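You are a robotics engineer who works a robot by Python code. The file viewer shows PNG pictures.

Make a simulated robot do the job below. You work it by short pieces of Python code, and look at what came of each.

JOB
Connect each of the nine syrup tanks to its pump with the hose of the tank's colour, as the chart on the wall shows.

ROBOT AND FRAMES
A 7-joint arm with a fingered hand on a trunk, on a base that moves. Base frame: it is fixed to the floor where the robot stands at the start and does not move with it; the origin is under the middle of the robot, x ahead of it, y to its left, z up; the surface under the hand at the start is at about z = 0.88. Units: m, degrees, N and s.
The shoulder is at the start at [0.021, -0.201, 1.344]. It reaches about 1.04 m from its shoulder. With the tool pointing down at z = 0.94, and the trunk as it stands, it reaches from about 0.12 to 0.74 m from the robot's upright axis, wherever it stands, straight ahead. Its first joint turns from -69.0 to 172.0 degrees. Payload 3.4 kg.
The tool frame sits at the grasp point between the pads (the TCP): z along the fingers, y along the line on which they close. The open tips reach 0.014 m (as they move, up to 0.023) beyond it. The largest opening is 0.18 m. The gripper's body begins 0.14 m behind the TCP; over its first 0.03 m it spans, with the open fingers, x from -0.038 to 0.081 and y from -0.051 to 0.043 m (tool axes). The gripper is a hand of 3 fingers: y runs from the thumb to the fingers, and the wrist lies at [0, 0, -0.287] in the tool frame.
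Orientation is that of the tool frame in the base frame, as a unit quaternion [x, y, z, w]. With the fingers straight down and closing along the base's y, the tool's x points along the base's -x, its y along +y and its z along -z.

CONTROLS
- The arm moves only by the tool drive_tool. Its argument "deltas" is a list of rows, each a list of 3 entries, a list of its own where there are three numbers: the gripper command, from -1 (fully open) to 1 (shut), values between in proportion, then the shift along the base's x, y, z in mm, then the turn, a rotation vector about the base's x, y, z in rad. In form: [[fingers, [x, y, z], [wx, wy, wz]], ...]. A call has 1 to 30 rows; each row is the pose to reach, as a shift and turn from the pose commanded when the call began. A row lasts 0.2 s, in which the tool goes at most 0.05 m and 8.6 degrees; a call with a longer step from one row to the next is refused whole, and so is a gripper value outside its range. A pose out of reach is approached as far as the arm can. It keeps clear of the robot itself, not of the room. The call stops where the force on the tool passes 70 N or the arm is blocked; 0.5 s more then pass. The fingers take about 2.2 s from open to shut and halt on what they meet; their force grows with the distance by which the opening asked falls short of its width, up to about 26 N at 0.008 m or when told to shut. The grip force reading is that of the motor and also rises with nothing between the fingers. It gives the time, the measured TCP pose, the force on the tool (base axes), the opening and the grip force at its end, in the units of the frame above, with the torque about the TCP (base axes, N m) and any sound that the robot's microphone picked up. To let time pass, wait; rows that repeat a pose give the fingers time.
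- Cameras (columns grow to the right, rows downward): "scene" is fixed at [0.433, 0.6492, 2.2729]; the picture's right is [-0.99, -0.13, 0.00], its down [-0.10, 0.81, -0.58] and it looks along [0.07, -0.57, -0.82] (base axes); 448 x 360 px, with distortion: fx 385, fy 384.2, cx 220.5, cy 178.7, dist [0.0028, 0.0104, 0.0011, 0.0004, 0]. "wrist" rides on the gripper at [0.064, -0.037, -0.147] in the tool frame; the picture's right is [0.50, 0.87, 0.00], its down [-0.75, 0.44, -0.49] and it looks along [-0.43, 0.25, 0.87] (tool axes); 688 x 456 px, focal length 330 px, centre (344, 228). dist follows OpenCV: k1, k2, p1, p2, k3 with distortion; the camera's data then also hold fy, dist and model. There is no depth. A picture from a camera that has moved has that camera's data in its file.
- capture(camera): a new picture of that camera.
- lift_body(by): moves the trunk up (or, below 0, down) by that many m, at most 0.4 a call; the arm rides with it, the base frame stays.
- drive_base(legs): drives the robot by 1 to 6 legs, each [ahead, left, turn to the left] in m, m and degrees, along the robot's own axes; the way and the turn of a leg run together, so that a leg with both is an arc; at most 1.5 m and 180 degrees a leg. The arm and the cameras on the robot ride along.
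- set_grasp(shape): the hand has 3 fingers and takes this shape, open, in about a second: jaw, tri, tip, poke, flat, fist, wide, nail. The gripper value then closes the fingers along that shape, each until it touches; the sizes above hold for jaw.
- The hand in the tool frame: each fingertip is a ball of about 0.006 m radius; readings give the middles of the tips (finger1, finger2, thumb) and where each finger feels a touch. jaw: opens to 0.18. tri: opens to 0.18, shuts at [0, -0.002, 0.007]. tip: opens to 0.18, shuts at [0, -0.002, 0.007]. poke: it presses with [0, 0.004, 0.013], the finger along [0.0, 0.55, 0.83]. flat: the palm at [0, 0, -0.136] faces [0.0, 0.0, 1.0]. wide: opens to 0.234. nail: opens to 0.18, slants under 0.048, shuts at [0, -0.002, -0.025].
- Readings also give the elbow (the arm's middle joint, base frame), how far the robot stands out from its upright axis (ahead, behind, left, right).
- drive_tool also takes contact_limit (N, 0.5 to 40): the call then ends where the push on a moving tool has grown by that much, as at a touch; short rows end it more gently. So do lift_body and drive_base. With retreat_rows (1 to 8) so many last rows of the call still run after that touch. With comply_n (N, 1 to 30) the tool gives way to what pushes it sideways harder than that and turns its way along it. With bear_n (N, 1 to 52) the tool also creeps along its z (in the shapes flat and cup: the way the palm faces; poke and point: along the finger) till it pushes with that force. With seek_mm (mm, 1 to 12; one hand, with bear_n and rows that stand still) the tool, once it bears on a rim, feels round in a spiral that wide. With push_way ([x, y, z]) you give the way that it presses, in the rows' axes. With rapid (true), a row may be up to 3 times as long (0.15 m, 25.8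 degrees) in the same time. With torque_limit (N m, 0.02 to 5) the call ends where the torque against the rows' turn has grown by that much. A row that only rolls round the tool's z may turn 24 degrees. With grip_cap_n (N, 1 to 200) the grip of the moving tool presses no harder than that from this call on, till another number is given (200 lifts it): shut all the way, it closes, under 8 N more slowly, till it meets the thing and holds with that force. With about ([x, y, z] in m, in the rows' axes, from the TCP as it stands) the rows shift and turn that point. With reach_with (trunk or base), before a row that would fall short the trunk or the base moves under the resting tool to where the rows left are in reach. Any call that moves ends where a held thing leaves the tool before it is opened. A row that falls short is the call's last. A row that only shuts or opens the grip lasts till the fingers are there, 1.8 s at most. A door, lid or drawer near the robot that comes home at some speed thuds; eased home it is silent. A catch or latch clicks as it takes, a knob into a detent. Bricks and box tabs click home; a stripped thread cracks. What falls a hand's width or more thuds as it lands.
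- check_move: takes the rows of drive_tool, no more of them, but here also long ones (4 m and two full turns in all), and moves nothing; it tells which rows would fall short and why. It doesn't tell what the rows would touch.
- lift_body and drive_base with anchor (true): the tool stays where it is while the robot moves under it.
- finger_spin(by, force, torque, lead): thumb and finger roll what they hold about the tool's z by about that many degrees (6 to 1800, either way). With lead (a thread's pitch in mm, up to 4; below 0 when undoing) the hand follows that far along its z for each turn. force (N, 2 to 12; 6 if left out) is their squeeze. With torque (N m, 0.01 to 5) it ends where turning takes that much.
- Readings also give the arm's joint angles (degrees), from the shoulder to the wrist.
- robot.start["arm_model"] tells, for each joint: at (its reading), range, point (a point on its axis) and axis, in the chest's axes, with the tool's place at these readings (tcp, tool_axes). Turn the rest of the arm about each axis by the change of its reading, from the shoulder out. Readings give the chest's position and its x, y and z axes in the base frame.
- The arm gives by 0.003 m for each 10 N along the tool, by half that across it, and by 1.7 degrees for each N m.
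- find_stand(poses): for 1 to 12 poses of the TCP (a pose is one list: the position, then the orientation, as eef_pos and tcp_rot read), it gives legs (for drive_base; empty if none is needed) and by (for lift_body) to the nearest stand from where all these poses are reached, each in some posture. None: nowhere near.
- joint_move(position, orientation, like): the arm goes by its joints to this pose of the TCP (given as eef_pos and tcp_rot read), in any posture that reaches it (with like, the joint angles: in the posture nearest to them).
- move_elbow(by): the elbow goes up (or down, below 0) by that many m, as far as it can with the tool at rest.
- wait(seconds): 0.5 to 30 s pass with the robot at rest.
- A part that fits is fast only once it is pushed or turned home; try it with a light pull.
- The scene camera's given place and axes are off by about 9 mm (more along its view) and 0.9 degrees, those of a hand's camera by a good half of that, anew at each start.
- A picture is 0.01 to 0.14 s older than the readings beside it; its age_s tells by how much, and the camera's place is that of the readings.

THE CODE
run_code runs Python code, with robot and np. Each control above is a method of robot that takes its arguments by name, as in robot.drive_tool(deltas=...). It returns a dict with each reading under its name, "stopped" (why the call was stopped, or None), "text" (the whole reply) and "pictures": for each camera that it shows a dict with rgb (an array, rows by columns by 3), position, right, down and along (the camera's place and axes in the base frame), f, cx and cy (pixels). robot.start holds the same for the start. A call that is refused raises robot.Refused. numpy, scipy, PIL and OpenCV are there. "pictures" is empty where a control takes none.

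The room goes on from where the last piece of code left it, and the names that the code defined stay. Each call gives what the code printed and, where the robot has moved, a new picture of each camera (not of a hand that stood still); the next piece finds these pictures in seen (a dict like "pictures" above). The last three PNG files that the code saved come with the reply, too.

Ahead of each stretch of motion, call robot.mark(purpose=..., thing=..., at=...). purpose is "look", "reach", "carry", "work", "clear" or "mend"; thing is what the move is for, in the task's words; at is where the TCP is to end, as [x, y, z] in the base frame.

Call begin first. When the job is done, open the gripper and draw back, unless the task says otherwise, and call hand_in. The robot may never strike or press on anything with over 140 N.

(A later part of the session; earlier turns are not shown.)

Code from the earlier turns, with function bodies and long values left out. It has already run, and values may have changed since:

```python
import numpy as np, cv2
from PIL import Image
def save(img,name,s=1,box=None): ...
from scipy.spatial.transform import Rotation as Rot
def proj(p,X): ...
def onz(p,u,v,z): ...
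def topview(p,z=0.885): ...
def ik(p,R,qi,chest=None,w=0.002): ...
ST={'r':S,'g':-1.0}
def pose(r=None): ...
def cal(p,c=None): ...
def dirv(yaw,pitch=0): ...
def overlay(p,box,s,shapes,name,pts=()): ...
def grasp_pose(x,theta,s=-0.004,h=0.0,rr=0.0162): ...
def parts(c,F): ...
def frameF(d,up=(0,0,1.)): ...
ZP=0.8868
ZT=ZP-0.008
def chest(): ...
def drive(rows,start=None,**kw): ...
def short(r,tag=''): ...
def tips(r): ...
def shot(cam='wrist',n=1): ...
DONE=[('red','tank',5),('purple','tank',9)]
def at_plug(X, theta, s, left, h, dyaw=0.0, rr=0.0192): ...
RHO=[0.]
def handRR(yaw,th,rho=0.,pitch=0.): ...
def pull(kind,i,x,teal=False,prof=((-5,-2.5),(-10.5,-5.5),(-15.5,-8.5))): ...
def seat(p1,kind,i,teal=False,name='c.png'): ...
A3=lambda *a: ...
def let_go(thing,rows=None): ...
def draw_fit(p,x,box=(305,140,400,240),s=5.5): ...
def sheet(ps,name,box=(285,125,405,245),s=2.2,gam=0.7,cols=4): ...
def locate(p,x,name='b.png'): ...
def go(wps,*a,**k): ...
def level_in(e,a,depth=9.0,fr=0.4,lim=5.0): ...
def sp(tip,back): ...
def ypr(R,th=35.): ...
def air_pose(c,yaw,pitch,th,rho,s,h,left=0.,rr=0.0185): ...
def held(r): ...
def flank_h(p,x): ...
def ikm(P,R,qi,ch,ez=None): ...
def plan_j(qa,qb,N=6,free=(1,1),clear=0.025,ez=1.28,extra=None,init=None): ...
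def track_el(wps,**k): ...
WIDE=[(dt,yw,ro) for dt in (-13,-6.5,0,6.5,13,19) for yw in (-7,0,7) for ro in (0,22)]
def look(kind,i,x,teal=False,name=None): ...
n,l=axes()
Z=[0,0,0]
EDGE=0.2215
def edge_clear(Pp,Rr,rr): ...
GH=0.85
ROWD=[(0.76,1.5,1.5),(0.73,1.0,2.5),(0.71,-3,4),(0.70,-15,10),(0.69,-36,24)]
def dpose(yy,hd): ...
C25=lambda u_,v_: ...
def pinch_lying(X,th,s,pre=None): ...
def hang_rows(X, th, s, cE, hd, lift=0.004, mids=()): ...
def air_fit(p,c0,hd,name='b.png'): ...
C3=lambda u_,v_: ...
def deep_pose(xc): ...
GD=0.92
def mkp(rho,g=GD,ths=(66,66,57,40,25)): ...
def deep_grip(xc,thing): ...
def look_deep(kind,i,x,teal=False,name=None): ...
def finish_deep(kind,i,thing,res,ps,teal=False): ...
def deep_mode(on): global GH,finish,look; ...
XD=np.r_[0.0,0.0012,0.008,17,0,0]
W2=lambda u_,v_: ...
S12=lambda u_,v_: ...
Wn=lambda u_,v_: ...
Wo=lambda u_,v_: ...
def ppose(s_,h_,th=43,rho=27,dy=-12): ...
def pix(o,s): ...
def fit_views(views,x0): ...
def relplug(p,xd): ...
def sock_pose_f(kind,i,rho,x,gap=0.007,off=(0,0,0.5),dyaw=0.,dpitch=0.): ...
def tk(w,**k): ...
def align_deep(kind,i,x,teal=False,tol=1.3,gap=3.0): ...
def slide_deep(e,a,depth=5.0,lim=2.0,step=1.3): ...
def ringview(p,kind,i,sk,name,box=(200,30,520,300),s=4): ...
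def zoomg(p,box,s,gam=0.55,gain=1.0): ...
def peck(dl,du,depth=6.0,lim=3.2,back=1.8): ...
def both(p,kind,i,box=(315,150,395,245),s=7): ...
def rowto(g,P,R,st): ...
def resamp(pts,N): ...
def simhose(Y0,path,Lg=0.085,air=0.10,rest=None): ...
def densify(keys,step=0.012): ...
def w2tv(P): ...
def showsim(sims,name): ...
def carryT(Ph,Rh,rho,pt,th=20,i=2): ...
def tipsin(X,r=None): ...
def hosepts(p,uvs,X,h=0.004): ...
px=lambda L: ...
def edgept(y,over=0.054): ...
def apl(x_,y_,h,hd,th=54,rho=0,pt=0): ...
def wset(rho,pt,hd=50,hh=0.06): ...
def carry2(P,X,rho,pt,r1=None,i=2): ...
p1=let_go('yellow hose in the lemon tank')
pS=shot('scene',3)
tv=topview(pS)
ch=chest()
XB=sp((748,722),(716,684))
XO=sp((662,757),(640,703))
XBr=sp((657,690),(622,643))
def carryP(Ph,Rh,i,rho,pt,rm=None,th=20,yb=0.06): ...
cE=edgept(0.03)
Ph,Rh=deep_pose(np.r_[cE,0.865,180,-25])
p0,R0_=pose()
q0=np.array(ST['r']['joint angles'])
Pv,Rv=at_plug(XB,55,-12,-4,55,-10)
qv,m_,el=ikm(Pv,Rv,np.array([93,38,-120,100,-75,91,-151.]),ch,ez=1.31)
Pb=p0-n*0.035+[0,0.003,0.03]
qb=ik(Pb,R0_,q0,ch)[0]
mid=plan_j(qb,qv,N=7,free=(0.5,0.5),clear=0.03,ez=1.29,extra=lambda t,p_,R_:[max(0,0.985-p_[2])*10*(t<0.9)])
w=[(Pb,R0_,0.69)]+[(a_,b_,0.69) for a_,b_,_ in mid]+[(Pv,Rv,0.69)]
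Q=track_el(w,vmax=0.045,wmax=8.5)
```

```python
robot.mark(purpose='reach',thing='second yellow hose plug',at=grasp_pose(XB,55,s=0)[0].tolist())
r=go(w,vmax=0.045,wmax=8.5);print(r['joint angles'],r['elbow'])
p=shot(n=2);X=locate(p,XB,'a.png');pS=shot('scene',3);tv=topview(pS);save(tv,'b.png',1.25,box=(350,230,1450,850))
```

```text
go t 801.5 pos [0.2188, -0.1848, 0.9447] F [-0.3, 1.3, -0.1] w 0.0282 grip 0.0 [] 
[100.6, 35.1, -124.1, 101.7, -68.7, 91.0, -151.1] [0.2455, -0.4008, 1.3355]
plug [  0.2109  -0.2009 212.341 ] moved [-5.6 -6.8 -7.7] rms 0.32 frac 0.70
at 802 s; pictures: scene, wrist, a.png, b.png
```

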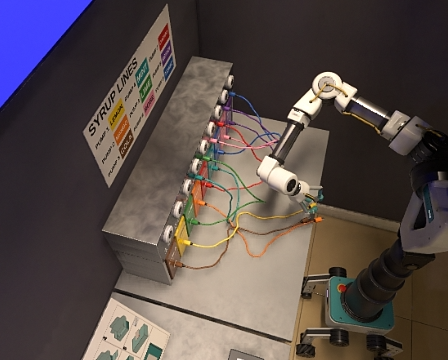

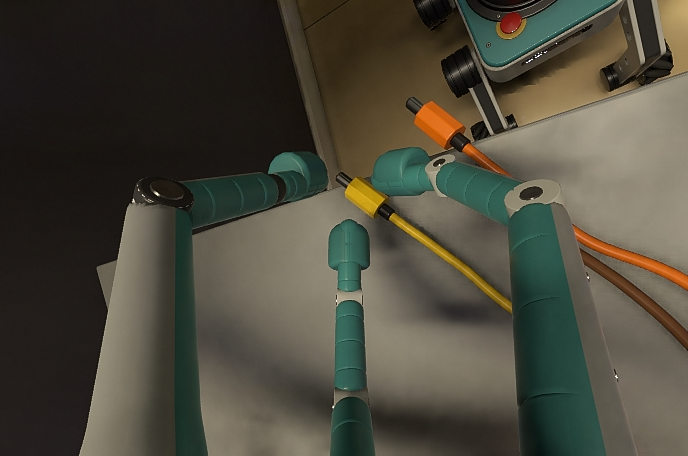

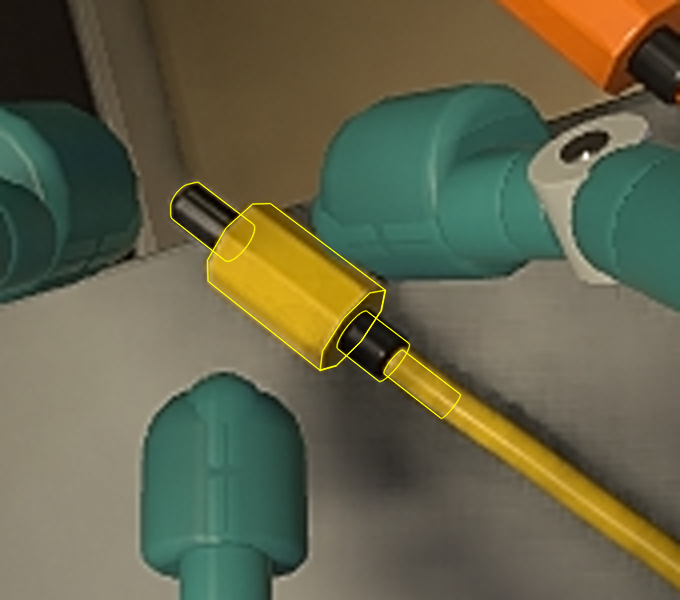

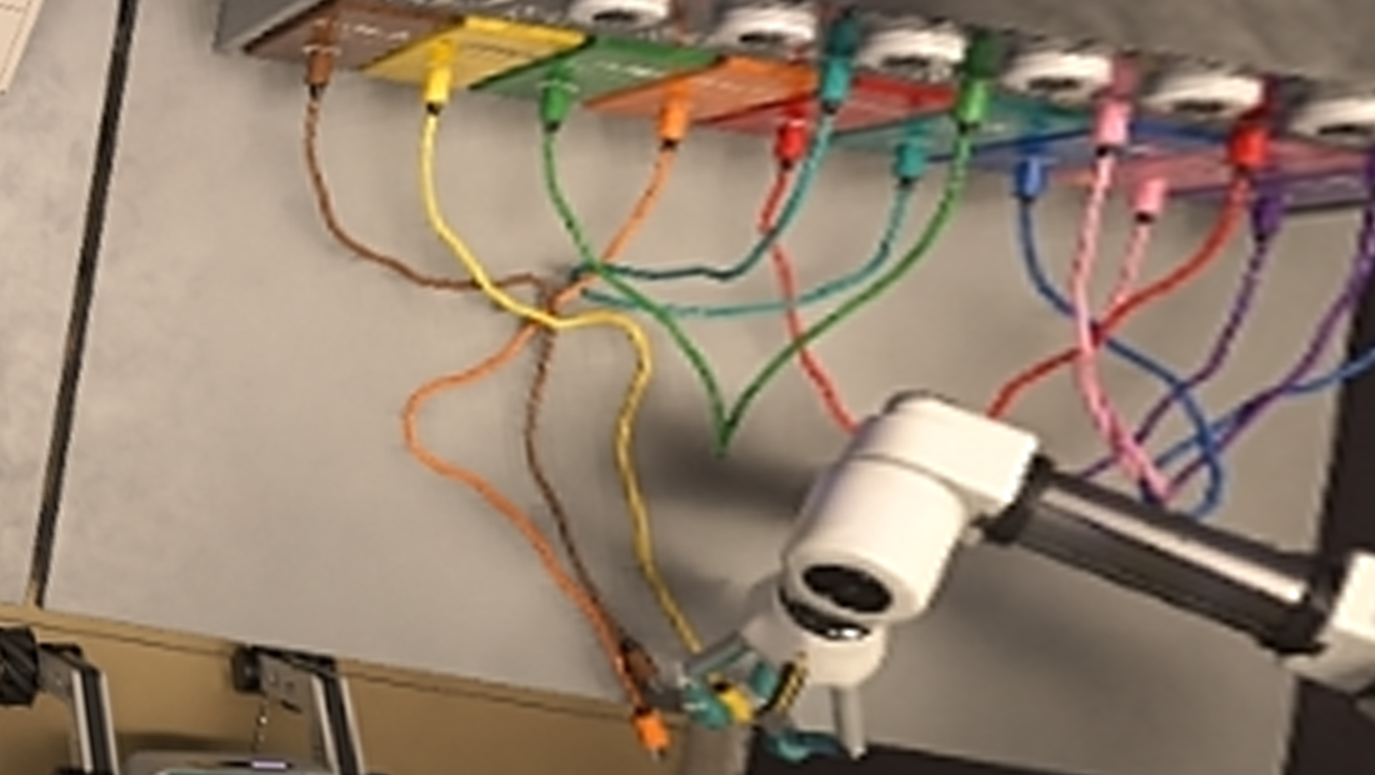

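```python
Xg=np.r_[X[:2],X[2]-3];cE=edgept(-0.005);hd=187
P,R=grasp_pose(Xg,55,s=0.0)
r=pinch_lying(Xg,55,0.0,pre=[(P+[0.003,0.004,0.022],R,0.71)])
if r is not None:
    robot.mark(purpose='carry',thing='yellow plug out over the edge, for a deeper grip',at=[cE[0],cE[1],0.885])
    ap=lambda x_,y_,h,hd_,pt=0: air_pose(A3(x_,y_,ZP+h),hd_,pt,54,0,0,0.5,rr=0.0162)+(GH,)
    w=hang_rows(Xg,55,0,cE,hd,lift=0.012,mids=[ap(0.213,-0.185,0.045,207,3),ap(0.21,-0.11,0.06,199,4),ap(0.2,-0.03,0.04,190,2)])
    r=go(w,vmax=0.03,wmax=6,tag='hang');tips(r)
    if held(r):
        robot.mark(purpose='reach',thing='yellow plug, deeper grip',at=(pose()[0]+[0.015,0,-0.012]).tolist())
        r=drive([[0.76,Z,Z],[0.69,Z,Z],[0.69,Z,Z]]);short(r,'open')
    p=shot(n=2);xc=air_fit(p,np.r_[cE,0.868],hd)
else: p=shot()
```

```text
over t 803.1 pos [0.208, -0.2019, 0.9024] F [0.1, 0.5, 0.1] w 0.0283 grip 0.1 [] 
touch t 804.5 pos [0.2088, -0.2013, 0.8992] F [0.1, 1.0, 2.4] w 0.0274 grip 0.1 ['touch: [[0.0148, 0.0124, 0.0141], [-0.0152, 0.0126, 0.0153], -]'] STOP: stopped in row 4: the force on the tool changed by as much as was asked; the commanded pose now lies on the ro
   tip heights [0.0084, 0.0096, 0.0266]
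close t 805.6 pos [0.2078, -0.2028, 0.8975] F [0.0, 0.1, 0.1] w 0.0215 grip 11.2 ['mean force: [-0.1, -0.36, 0.59]', 'touch: [[0.0075, 0.0053, 0.0059], [-0.009, 0.0049, 0.0061], [-0.0004, -0.0086, 0.0034]]'] 
   tips [[11.7, 4.2, 5.1], [-12.4, 6.4, 5.8], [0.4, -12.6, 5.4]] D 17.9
hang t 808.6 pos [0.1651, -0.0065, 0.8848] F [0.0, -0.2, 0.1] w 0.0209 grip 10.8 ['touch: [[0.0084, 0.0064, 0.0056], [-0.0093, 0.0055, 0.0063], [0.0001, -0.0068, 0.0048]]'] 
   tips [[11.0, 5.9, 5.5], [-12.4, 6.4, 5.8], [0.4, -12.6, 5.4]] D 18.8
open t 810.3 pos [0.1649, -0.0067, 0.8847] F [0.2, 0.6, -0.9] w 0.0263 grip 0.2 ['mean force: [-0.03, -0.08, 0.11]'] 
[  0.174    0.0132   0.9168 201.3051 -17.7379  11.8644] 1.11 [66] overhang 50.8 [[0.919, 203.907, -25.389], [0.917, 201.305, -17.738], [0.925, 187.07, -32.561], [0.916, 168.636, 14.803]]
at 810 s; pictures: scene, wrist, b.png
```

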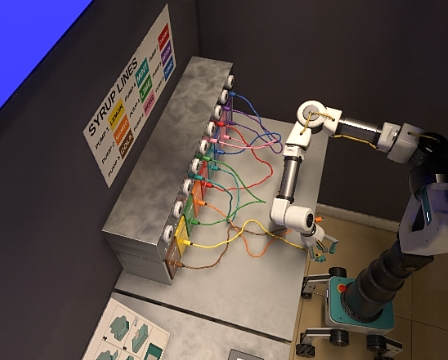

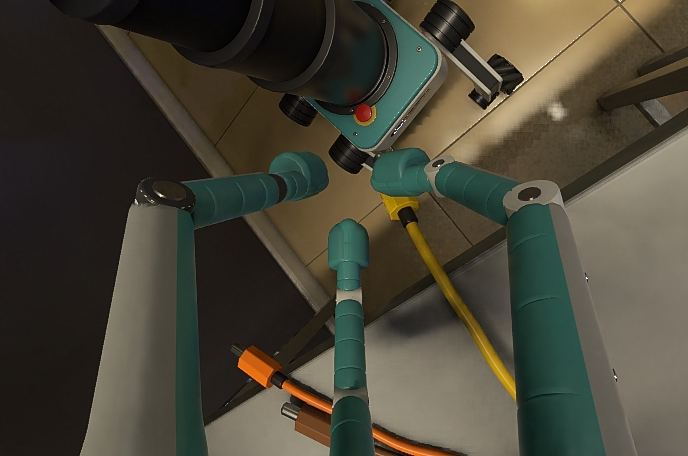

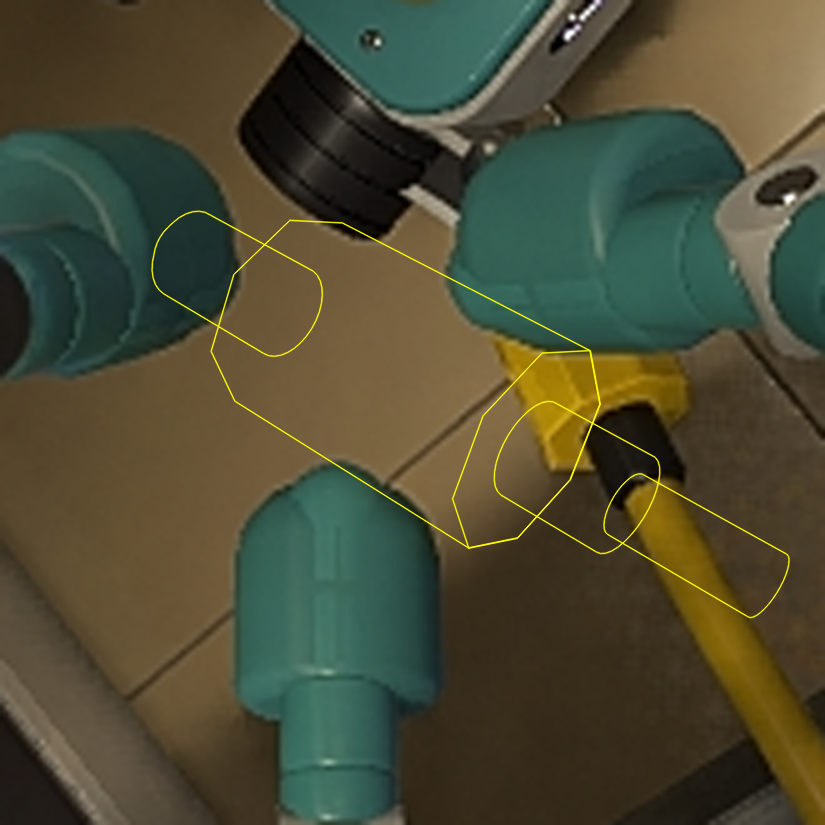

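```python
p=shot(n=4);Image.fromarray(zoomg(p,(350,130,480,300),6,0.6)).save('a.png')
pS=shot('scene',4);Image.fromarray(zoomg(pS,(270,200,350,280),10,0.8)).save('b.png')
```

```text
at 810 s; pictures: a.png, b.png
```

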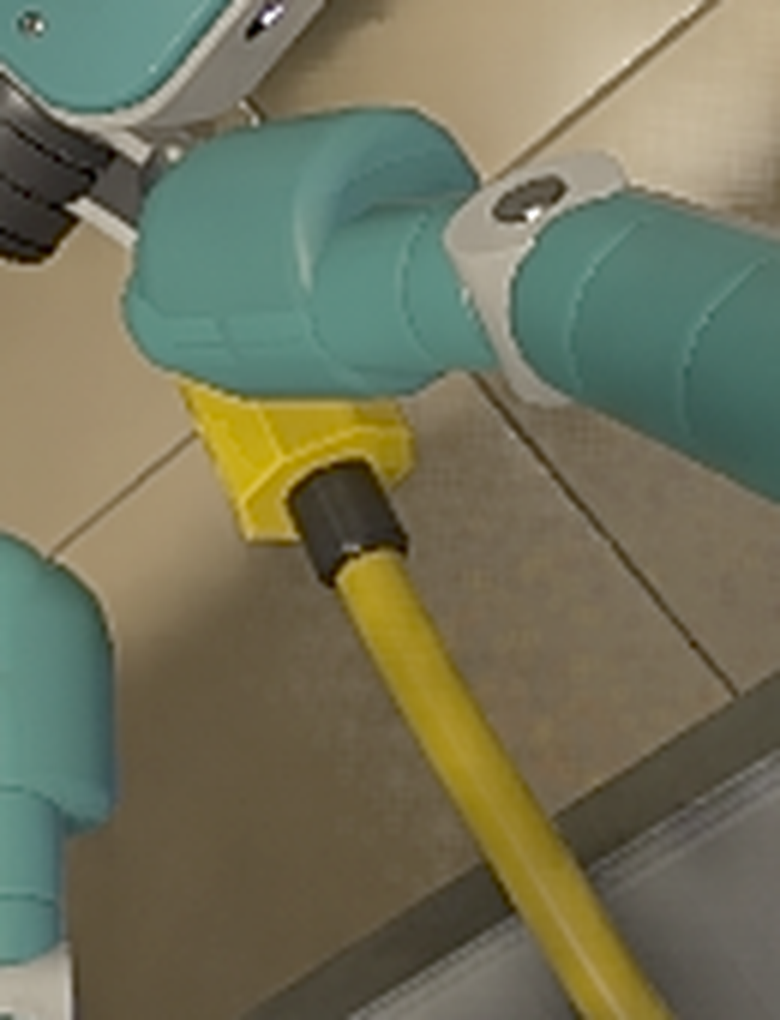

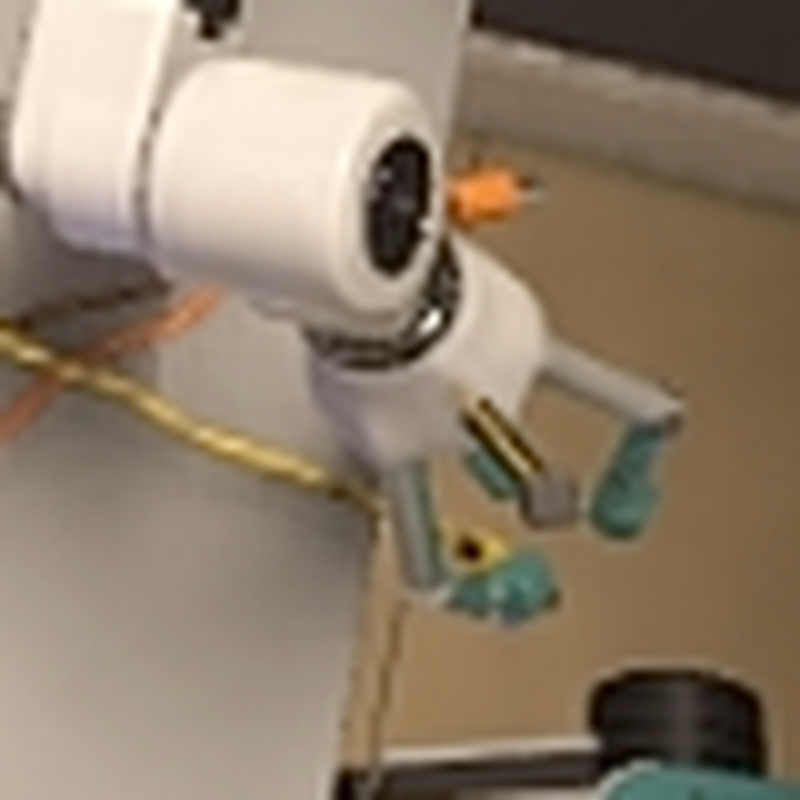

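```python
px=lambda L:[(350+a_/6-0.42,130+b_/6-0.42) for a_,b_ in L]
pts={'body':px([(180,385),(212,460),(245,541),(293,545),(412,432),(414,465),(400,402),(395,487)]),'col':px([(288,492),(320,578),(408,545),(368,462),(330,462),(304,535),(390,500)]),'rear':px([(243,495),(283,457),(362,422)]),'hose':px([(350,618),(408,580),(372,660),(428,622)])}
E_=onz(cal(p),*px([(560,890)])[0],ZT+0.003);print('edge crossing',E_.round(4),(E_@n-EDGE)*1000)
x1=fit_views([(p,pts)],np.r_[0.163,0.012,0.865,172,-25,0])
pts2=dict(pts);pts2['pin']=px([(143,178),(158,146)]);x2=fit_views([(p,pts2)],x1)
for x_ in (x1,x2):
    d_=dirv(x_[3],x_[4]);c_=x_[:3]-d_*0.022;print('overhang %.1f'%((EDGE-x_[:3]@n)*1000),'chord',np.degrees([np.arctan2((c_-E_)[1],(c_-E_)[0])%(2*np.pi),np.arcsin((c_-E_)[2]/np.linalg.norm(c_-E_))]).round(1),np.linalg.norm(c_-E_).round(4))
overlay(p,(350,130,480,300),6,list(parts(x2[:3],frameF(dirv(x2[3],x2[4]))).values()),'a.png')
```

```text
edge crossing [0.2237 0.0006 0.8818] 0.16210904574787133
[  0.1762   0.0103   0.8638 169.0281 -31.6519 -14.8723] [-0.2 -0.1  0.7  0.3 -0.3 -0.3  0.1 -0.8 -0.1 -0.2 -0.2  0.1 -0.  -0.7
  0.4 -0.  -0.2  0.4  1.   0.3  0.6  0.3 -0.5]
[  0.1763   0.0105   0.8643 168.6356 -31.4861 -15.3601] [-0.1 -0.   0.8  0.4 -0.4 -0.4  0.  -0.8 -0.1 -0.2 -0.2  0.1 -0.  -0.7
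  0.4 -0.  -0.2  0.4  0.9  0.4  0.5  0.4 -0.3  0.1 -0. ]
overhang 48.2 chord [168.2 -12.3] 0.0304
overhang 48.2 chord [168.  -11.5] 0.0303
at 810 s; pictures: a.png
```

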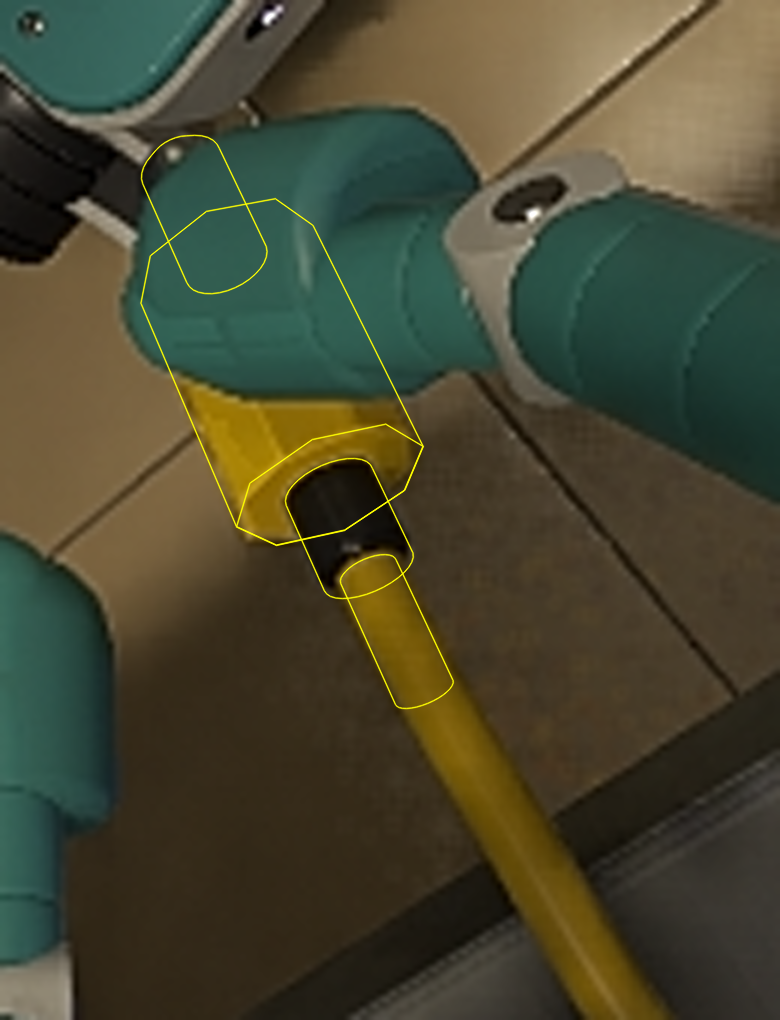

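```python
xc=x2.copy();v_=xc[:3]-cal(p)['position'];v_/=np.linalg.norm(v_);xc[:3]+=v_*0.004;xc[4]=-29;print(xc.round(4),v_.round(2))
print(((pose()[0]+np.array(ST['r']['fingertips'])@pose()[1].T-xc[:3])@frameF(dirv(xc[3],xc[4]))*1000).round(1))
Pm,Rm=air_pose(xc[:3],xc[3]+3,xc[4],35,0,0,19,rr=0.0152)
r=go([(pose()[0]+[0.002,0.003,0.004],pose()[1],0.69),(Pm,Rm,0.69)],vmax=0.01,wmax=5,tag='over')
p=shot(n=3);xc2=air_fit(p,xc[:3]+[0,0,0.004],xc[3])
```

```text
[  0.1759   0.0094   0.8605 168.6356 -29.     -15.3601] [-0.1  -0.28 -0.96]
[[-0.1 -0.2 15.2]
 [-9.1 32.3  9.8]
 [11.5 24.6 37.1]]
over t 811.7 pos [0.1627, 0.0102, 0.8856] F [0.0, 0.0, 0.3] w 0.0271 grip 0.1 [] 
[  0.1657  -0.0014   0.8316 174.7264 -19.1652  35.3   ] 0.59 [56] overhang 57.1 [[0.843, 166.755, -6.146], [0.831, 174.695, -19.246], [0.832, 173.557, -16.682], [0.832, 174.726, -19.165]]
at 812 s; pictures: scene, wrist, b.png
```

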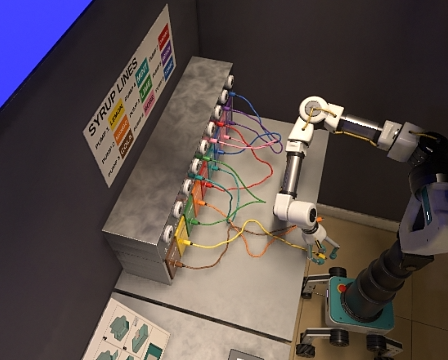

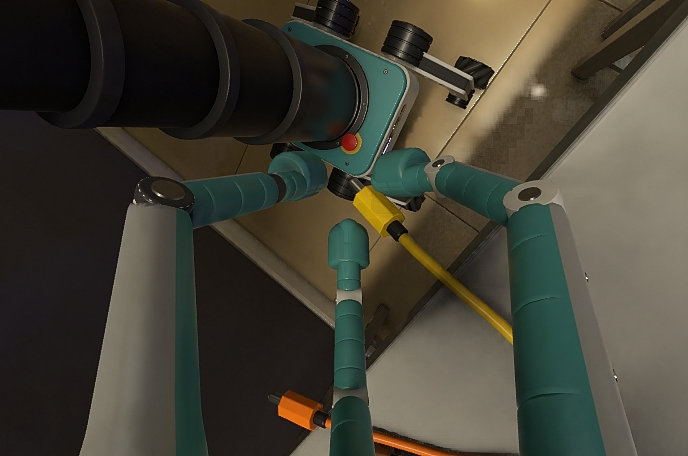

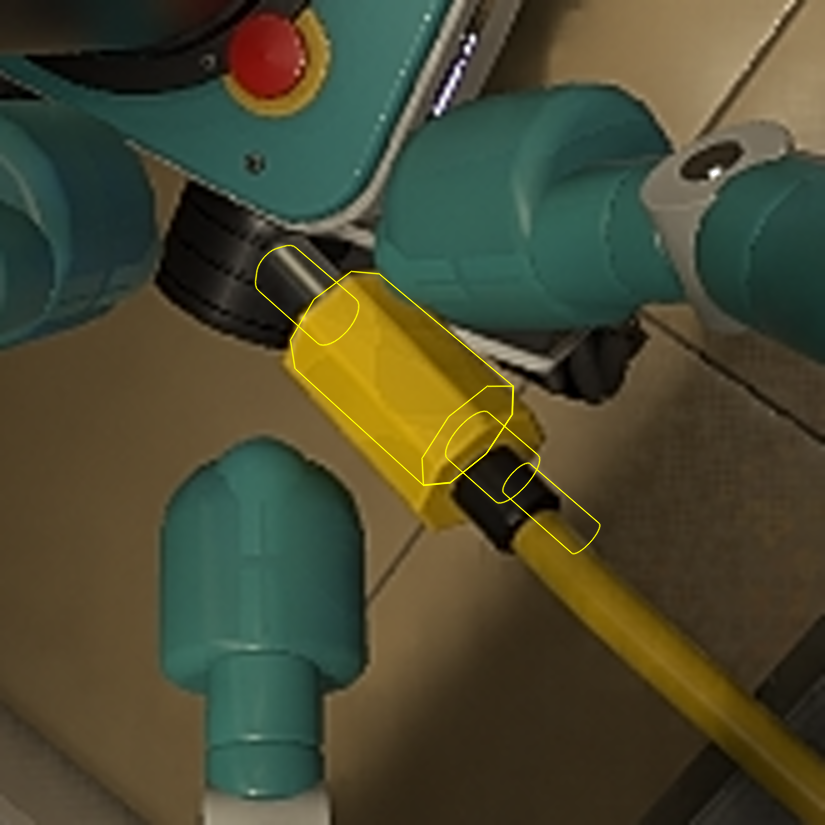

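```python
u_=proj(cal(p),xc2[:3])[0].round().astype(int);o_=(u_[0]-80,max(u_[1]-75,0))
px=lambda L:[(o_[0]+a_/5-0.4,o_[1]+b_/5-0.4) for a_,b_ in L]
pts={'body':px([(355,270),(378,274),(460,343),(532,413),(544,445),(437,530),(420,512),(350,435),(286,360),(293,330),(320,297)]),'col':px([(500,447),(560,503),(512,550),(455,490),(530,472),(483,523)]),'pin':px([(260,270),(292,243),(272,250),(320,263)]),'hose':px([(545,572),(580,535)])}
x3=fit_views([(p,pts)],np.r_[xc[:3],168,-28,-15])
E_=onz(cal(p),*px([(742,725)])[0],ZT+0.003);print('edge crossing',E_.round(4),(E_@n-EDGE)*1000)
v_=x3[:3]-cal(p)['position'];v_/=np.linalg.norm(v_)
for dl in (-0.003,0,0.003,0.006):
    c_=x3[:3]+v_*dl-dirv(x3[3],x3[4])*0.022;print(dl,'overhang %.1f'%((EDGE-(x3[:3]+v_*dl)@n)*1000),'chord',np.degrees([np.arctan2((c_-E_)[1],(c_-E_)[0])%(2*np.pi),np.arcsin((c_-E_)[2]/np.linalg.norm(c_-E_))]).round(1),np.linalg.norm(c_-E_).round(4))
overlay(p,(o_[0],o_[1],o_[0]+165,o_[1]+165),5,list(parts(x3[:3],frameF(dirv(x3[3],x3[4]))@Rot.from_euler('x',x3[5],degrees=True).as_matrix()).values()),'a.png')
Pg,Rg=deep_pose(x3);print('edge clearance',edge_clear(Pg,Rg,0.0192),edge_clear(Pg,Rg,0.014))
```

```text
[  0.1738   0.0074   0.8635 173.2461 -25.771  -17.8289] [ 1.4 -0.2 -0.1  0.1  0.9 -0.1 -0.2 -0.4 -0.2  0.4  0.4 -0.9 -0.8 -0.6
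 -0.4 -0.7 -0.3 -0.2 -0.2  0.1 -0.6  0.3  0.3 -0.1]
edge crossing [0.2212 0.0008 0.8818] -2.336949643231306
-0.003 overhang 49.9 chord [169.2 -12. ] 0.0284
0 overhang 50.2 chord [171.3 -17.3] 0.0294
0.003 overhang 50.6 chord [173.3 -22.1] 0.0307
0.006 overhang 50.9 chord [175.3 -26.4] 0.0322
edge clearance 3.677932526222355 6.384109362757169
at 812 s; pictures: a.png
```

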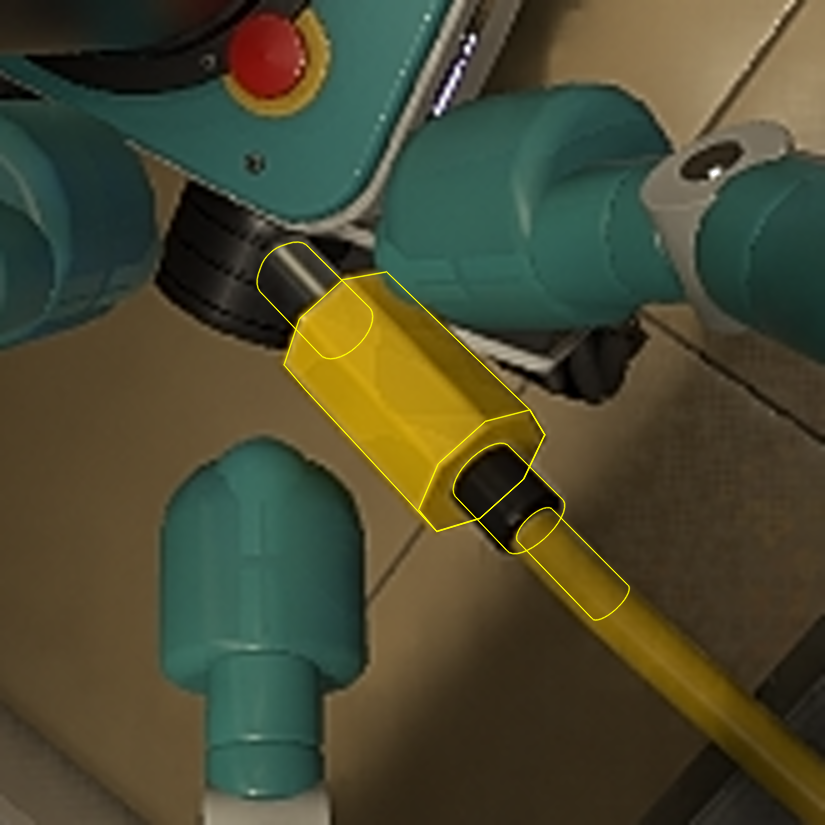

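```python
xc=x3.copy();xc[:3]+=v_*0.0013
Pg,Rg=deep_pose(xc);Pm,Rm=air_pose(xc[:3],xc[3]+1,xc[4],35,0,-2,7,rr=0.0152)
r=go([(Pm,Rm,0.69),(Pg,Rg,0.69)],vmax=0.007,wmax=4,tag='under')
p=shot(n=3);x=fit_wide(p,np.r_[0,-0.002,0.0075,36,0,0],False,hyp=WIDE,span=10,sy=6);print((p['xraw'][:3]*1000).round(1),p['xraw'][3:].round(1),p['fit'])
xp=p['R'].T@(xc[:3]-p['pos']);print('predicted',(xp*1000).round(1))
Image.fromarray(draw_fit(p,p['xraw'],(290,130,420,260),6)).save('a.png')
```

```text
under t 813.1 pos [0.1791, 0.0056, 0.8671] F [-0.2, -0.4, -0.3] w 0.0272 grip 0.0 [] 
[ 2.2 -0.9  5.8] [34.7 -4.  22.7] (265, 0.37)
predicted [ 0.1 -1.7  5.9]
at 813 s; pictures: scene, wrist, a.png
```

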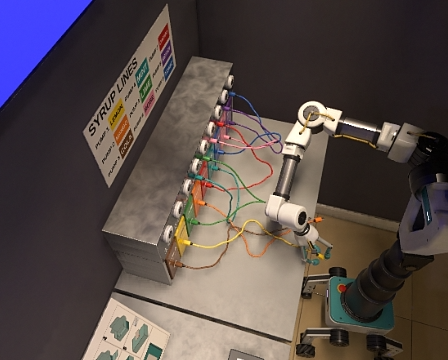

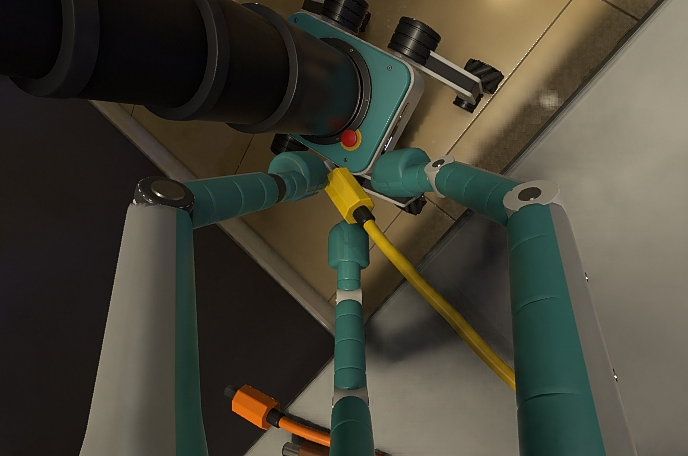

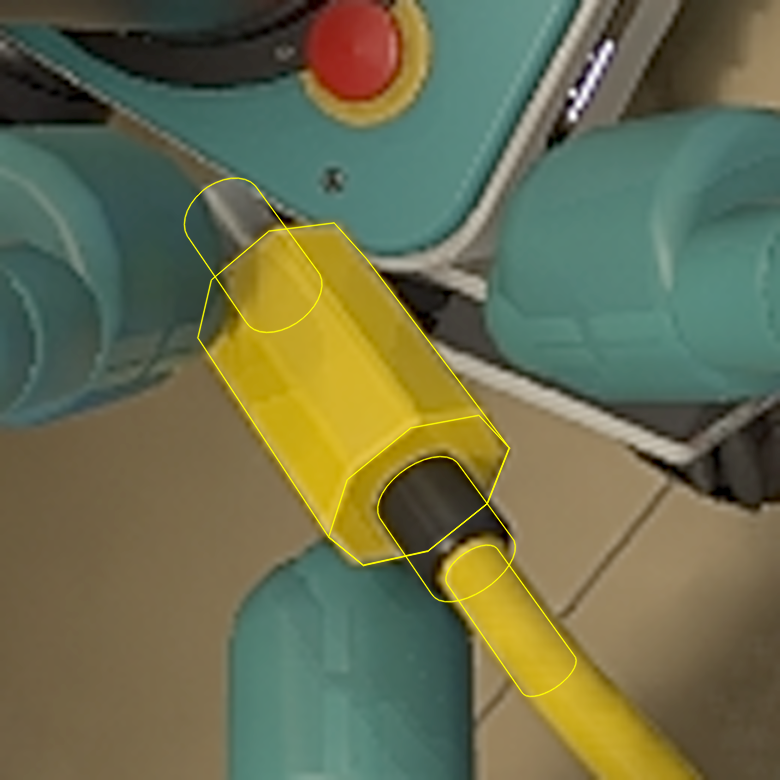

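```python
deep_mode(True);BIAS=np.array([-0.2,1.0]);RHO[0]=-15
p0,R0_=pose();w=carryP(p0,R0_,1,-15,10,-20,th=21);Q=tk(w,vmax=0.04,wmax=8)
d=(R0_[:,0]*1.3+[0,0,-0.8]).tolist();rv=[0,0,np.radians(-2.0)]
r=drive([[0.73,d,rv],[0.79,d,rv],[0.85,d,rv],[GD,d,rv],[GD,d,rv]],grip_cap_n=16);short(r,'close');tips(r)
p=shot();x=fit_wide(p,np.r_[0.001,0.001,0.008,30,0,0],False,hyp=WIDE,span=10,sy=4);p['x']=x;fh=flank_h(p,x);print((x[:3]*1000).round(1),x[3:].round(1),p['fit'],fh)
ps=[p];tp=np.array(r['fingertips'])*1000;res=None
if held(r) and abs(tp[0,1]-tp[1,1])<3.5 and fh[0]<0.8:
    robot.mark(purpose='carry',thing='yellow hose plug to pump 1',at=(w[-1][0]+n*0.02).tolist())
    r=go(w,vmax=0.04,wmax=8);tips(r);print(r['joint angles'],r['elbow'])
    if not r['stopped']: res,ps2=align_deep('pump',1,None);ps+=ps2
sheet(ps[-4:],'a.png',cols=min(4,len(ps)),s=3.5,box=(290,125,410,245))
```

```text
err 0.000 n 29 dq [ 3.  5.  3.  8.  7. 10.  4.] margin 25 q6 -80..79 elbow z min 1.23 end [ 0.3  -0.18  1.31] [  96.    2. -115.   87.   23.  -77.  -53.]
close t 814.5 pos [0.179, 0.0068, 0.8672] F [-0.5, 0.1, -0.1] w 0.0218 grip 15.9 ['mean force: [0.27, -0.11, 0.02]', 'touch: [[0.0086, 0.004, 0.0051], [-0.007, 0.0045, 0.0052], [0.0011, -0.0082, 0.0063]]'] 
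   tips [[11.4, 6.4, 6.2], [-10.6, 4.1, 5.7], [0.4, -12.0, 3.5]] D 17.2
[1.7 1.2 7.9] [27.5 -3.3 -5.1] (186, 0.4) (np.float64(-1.1474087063022917), np.float64(-3.9084395437964154))
go t 821.1 pos [0.6664, 0.1515, 1.1223] F [-0.1, -0.3, -0.6] w 0.0215 grip 16.0 ['touch: [[0.0084, 0.0069, 0.0051], [-0.0066, 0.0058, 0.0052], [0.0005, -0.0076, 0.0061]]'] 
   tips [[11.5, 8.1, 5.6], [-10.6, 7.2, 6.0], [-0.8, -11.6, 5.0]] D 19.2
[99.5, 1.0, -117.1, 88.3, 26.3, -76.5, -50.3] [0.2986, -0.1816, 1.318]
look t 821.1 x [2.  1.5 8. ] [16.1 -4.7 26.1] err [-6.9 -2.5 -4.1] [-4.5 -5.1] sock [-0.8 -2.   0.1] (24, 11) (188, 0.52) touch [[-3.7, -6.7, -4.4], [-4.6, 8.3, -3.3], [0.6, 1.6, 9.3]]
shift t 822.7 pos [0.6695, 0.153, 1.1259] F [0.0, 1.3, 0.2] w 0.0214 grip 15.8 ['touch: [[0.0085, 0.0062, 0.0051], [-0.0065, 0.0057, 0.0047], [0.0007, -0.0083, 0.006]]'] 
look t 822.7 x [2.3 1.3 7.8] [ 14.8  -4.7 -19.6] err [-2.9 -0.7  0.3] [-4.4 -2.7] sock [-0.8 -1.6  1.4] (24, 9) (186, 0.5) touch [[-3.4, -6.5, -4.0], [-4.8, 8.4, -3.5], [0.6, 1.6, 9.7]]
at 823 s; pictures: scene, wrist, a.png
```

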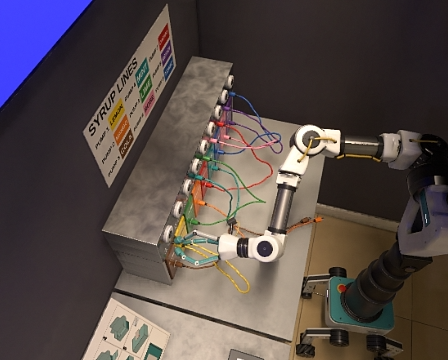

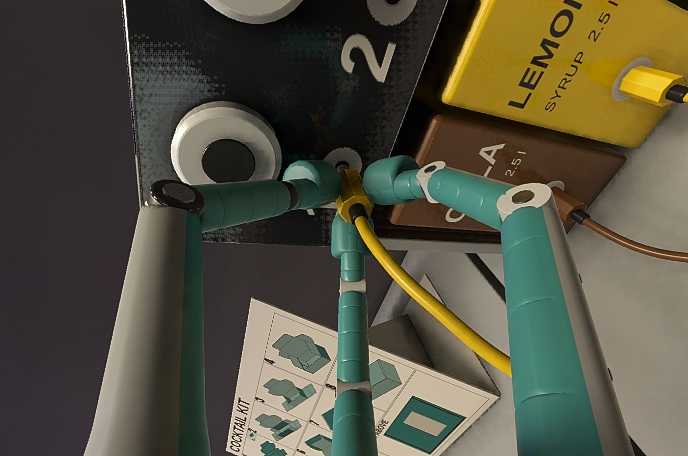

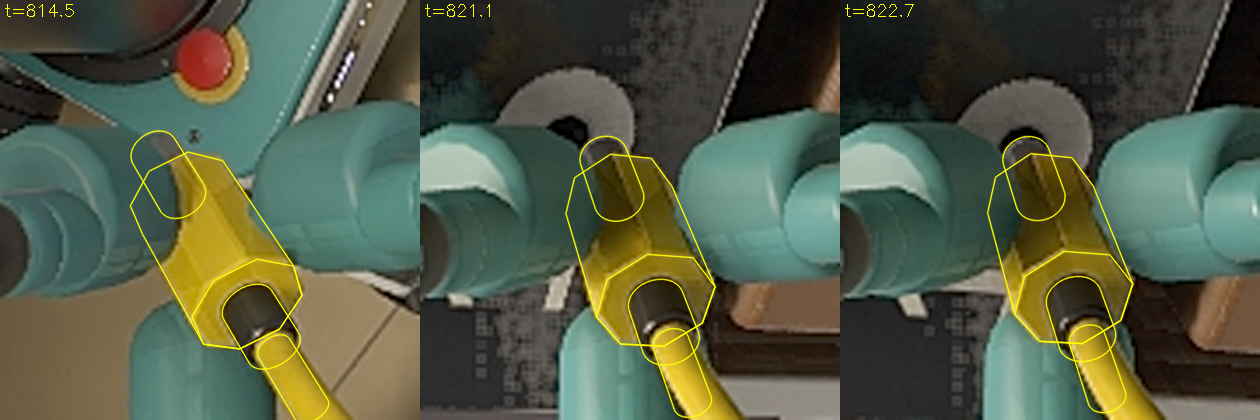

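```python
sk,x,e,a=res
res,ps=align_deep('pump',1,x,tol=1.6)
if res is not None:
    sk,x,e,a=res
    robot.mark(purpose='work',thing='yellow hose plug into pump 1',at=(pose()[0]+n*0.016).tolist())
    r,dep=slide_deep(e,a,depth=6.0,lim=3.0,step=1.5)
    p,sk,x,e,a=look('pump',1,x);ps.append(p)
    if dep>2 and e[0]>2 and (abs(a[1]-1)>4 or abs(a[0]+1)>4 or e[0]<5):
        r=level_in(e,np.array([np.clip(a[0]+1,-9,9)-1,np.clip(a[1]-1,-9,5)+1]),depth=8.8,fr=0.35,lim=4.5)
        p,sk,x,e,a=look('pump',1,x);ps.append(p)
sheet(ps[-4:],'a.png',cols=min(4,len(ps)),s=3.5,box=(290,125,410,245))
```

```text
look t 822.7 x [2.2 0.8 7.8] [ 12.   -4.9 -16.9] err [-3.  -0.5 -0.5] [-4.5 -5.5] sock [-0.8 -1.6  1.3] (24, 9) (182, 0.48) touch [[-3.2, -6.6, -4.8], [-4.8, 8.3, -4.2], [-0.0, 1.5, 9.2]]
shift t 828.2 pos [0.6687, 0.155, 1.1243] F [-0.3, -0.6, 0.3] w 0.022 grip 16.3 ['touch: [[0.0083, 0.0057, 0.0038], [-0.0054, 0.0062, 0.0049], [0.0003, -0.0091, 0.0049]]'] 
look t 828.2 x [2.7 0.3 6.5] [ 10.7  -4.2 -10.9] err [-6.5  0.1  1.2] [-3.1 -2.7] sock [-0.8 -0.1 -0.1] (24, 6) (180, 0.52) touch [[-3.2, -5.9, -4.8], [-3.2, 7.9, -5.5], [0.1, 2.4, 9.6]]
shift t 830.0 pos [0.6724, 0.153, 1.1254] F [0.6, -0.3, 0.2] w 0.022 grip 16.2 ['touch: [[0.0084, 0.0062, 0.0044], [-0.006, 0.006, 0.0048], [0.0013, -0.0088, 0.0047]]'] 
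look t 830.0 x [2.3 0.3 7.7] [ 10.5  -4.3 -14.8] err [-1.1  0.4  1.3] [-3.2 -2.9] sock [-0.8 -1.6  0.8] (18, 7) (176, 0.46) touch [[-3.9, -6.4, -5.2], [-4.5, 8.0, -5.1], [-1.4, 0.9, 9.5]]
slide t 831.7 pos [0.6775, 0.1514, 1.1241] F [-2.3, 0.4, -0.7] w 0.022 grip 16.2 ['touch: [[0.0077, 0.0048, 0.005], [-0.0061, 0.0057, 0.0046], [0.0009, -0.0091, 0.0054]]'] 
   tips [[11.8, 6.3, 4.5], [-8.9, 7.2, 6.1], [-0.8, -11.6, 5.0]] D 18.4
   travel depth 4.2
look t 831.7 x [2.2 0.3 7.9] [ 10.3  -4.3 -14.3] err [5.5 0.6 0.2] [-3.2 -3.1] sock [-0.8 -2.8  0.7] (15, 9) (157, 0.53) touch [[-3.2, -5.8, -3.9], [-4.8, 7.9, -4.7], [-0.9, 1.2, 9.7]]
level t 833.1 pos [0.6822, 0.1513, 1.1224] F [-3.3, 1.1, 2.5] w 0.0217 grip 15.5 ['touch: [[0.0082, 0.0053, 0.0045], [-0.0061, 0.0046, 0.0055], [0.0013, -0.0084, 0.0055]]'] 
   tips [[11.8, 6.3, 4.5], [-9.6, 6.1, 5.5], [-0.8, -11.6, 5.0]] D 17.8
look t 833.1 x [1.9 0.3 8.4] [11.6 -1.6 28.5] err [ 8.9  0.5 -0.1] [-0.6 -0.5] sock [-0.8 -2.8  1.2] (13, 10) (157, 0.51) touch [[-4.6, -6.4, -4.1], [-3.9, 7.9, -3.6], [-1.1, 0.6, 9.1]]
at 833 s; pictures: scene, wrist, a.png
```

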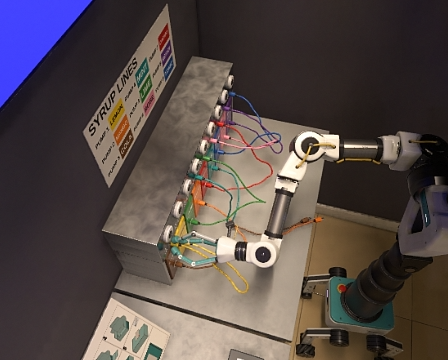

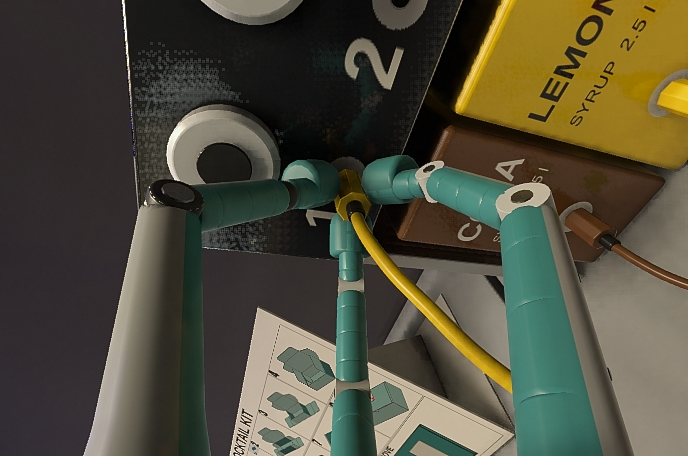

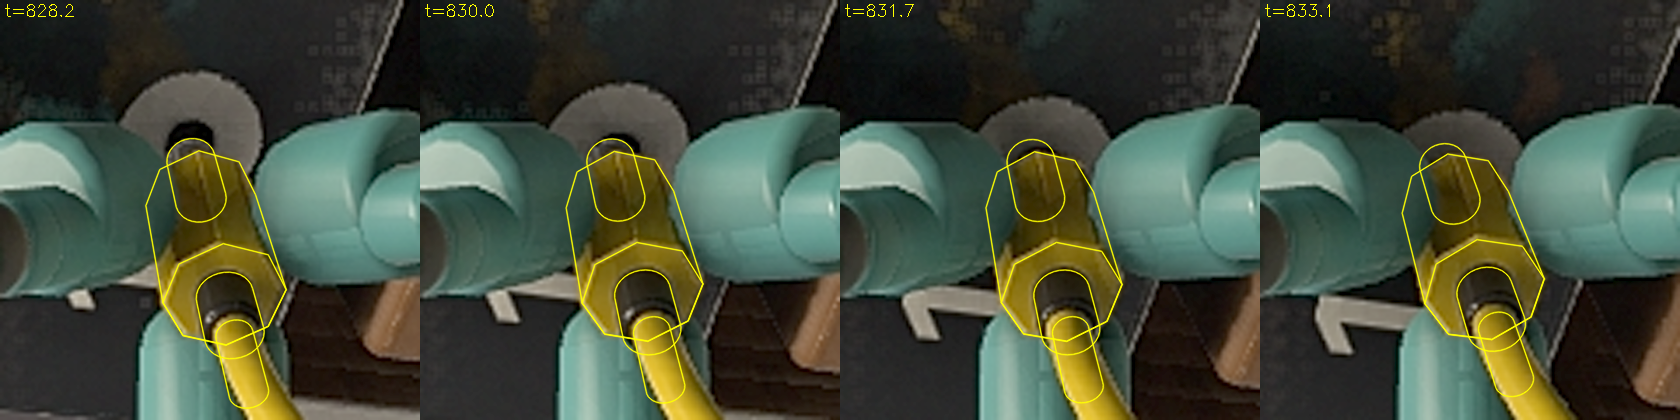

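```python
ok,x2=finish_deep('pump',1,'yellow hose plug into pump 1',(sk,x,e,a),ps);print(ok)
Image.fromarray(both(ps[-1],'pump',1,box=(300,135,420,250),s=5) if 'xraw' in ps[-1] else zoomg(ps[-1],(300,135,420,250),6)).save('a.png')
```

```text
press t 835.0 pos [0.6904, 0.1512, 1.1232] F [-19.8, -0.2, -0.8] w 0.023 grip 26.0 ['touch: [[0.009, 0.0069, 0.0029], [-0.0047, 0.006, 0.0038], [0.0007, -0.0067, 0.0042]]', 'heard: snap'] 
   tips [[11.4, 8.9, 4.8], [-7.9, 7.3, 5.4], [0.5, -8.7, 2.5]] D 16.8
pull t 835.8 pos [0.6894, 0.151, 1.1223] F [0.7, 1.7, 3.5] w 0.0229 grip 26.1 ['touch: [[0.0081, 0.0065, 0.0047], [-0.0056, 0.005, 0.0054], [0.0011, -0.0082, 0.0033]]'] 
look t 835.8 x [2.4 0.8 7.6] [14.7 -1.3 28.2] err [15.8  0.4  0.5] [-0.4  2.7] sock [-0.8 -1.8  0.8] (11, 10) (158, 0.55) touch [[-4.2, -5.8, -4.8], [-3.4, 7.9, -3.5], [-1.9, 1.2, 9.8]]
   pull 0.5 N, depth 15.8
True
at 836 s; pictures: scene, wrist, a.png
```

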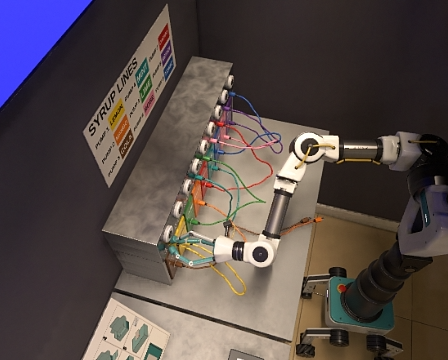

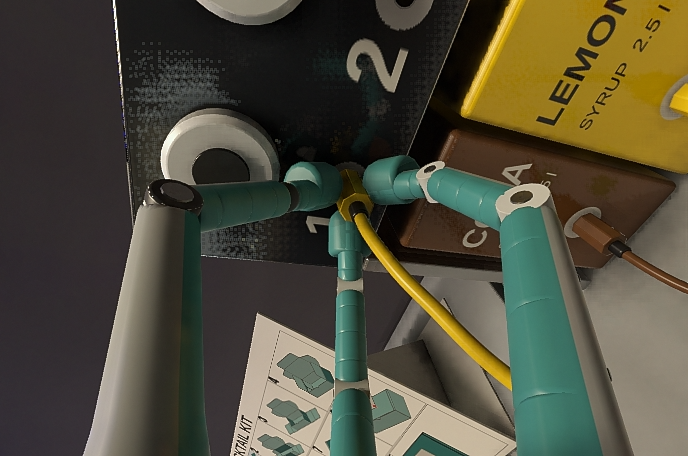

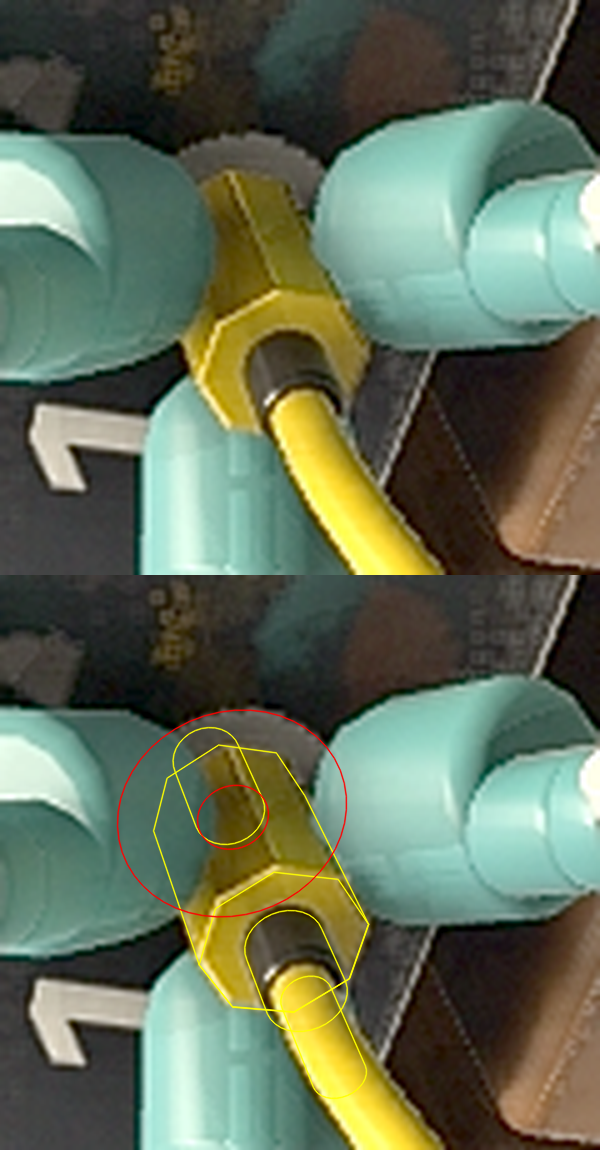

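```python
p,sk,x,e=pull('pump',1,x2,False,((-2.2,0.3),(-4.2,0.6),(-4.2,0.6)))
if e[0]>12 and np.array(ST['r']['ft_force'])@n>2.5:
    p1=let_go('yellow hose in pump 1',ROWD);DONE.append(('yellow','pump',1));seat(p1,'pump',1);print(ST['r']['joint angles'])
    pS=shot('scene',3);tv=topview(pS);save(tv,'a.png',1.25,box=(350,230,1450,850))
```

```text
pull t 836.5 pos [0.6884, 0.1492, 1.1222] F [9.4, 0.8, 1.5] w 0.0229 grip 25.8 ['touch: [[0.0069, 0.0063, 0.0053], [-0.0062, 0.0056, 0.0053], [0.0007, -0.0084, 0.0045]]'] 
look t 836.5 x [1.9 0.7 9.3] [14.8  0.9  9. ] err [16.7  1.1  0.2] [1.8 2.7] sock [-0.8 -1.9  1.1] (12, 9) (149, 0.54) touch [[-5.4, -4.9, -4.4], [-5.0, 8.2, -3.7], [-2.3, 1.2, 10.0]]
   pull 9.2 N, depth 16.7
let go t 838.2 pos [0.644, 0.1501, 1.1444] F [-0.1, 0.2, -0.8] w 0.0268 grip 0.0 [] 
[99.2, 0.0, -119.4, 91.6, 18.6, -85.1, -45.8]
at 838 s; pictures: scene, wrist, c.png, a.png
```

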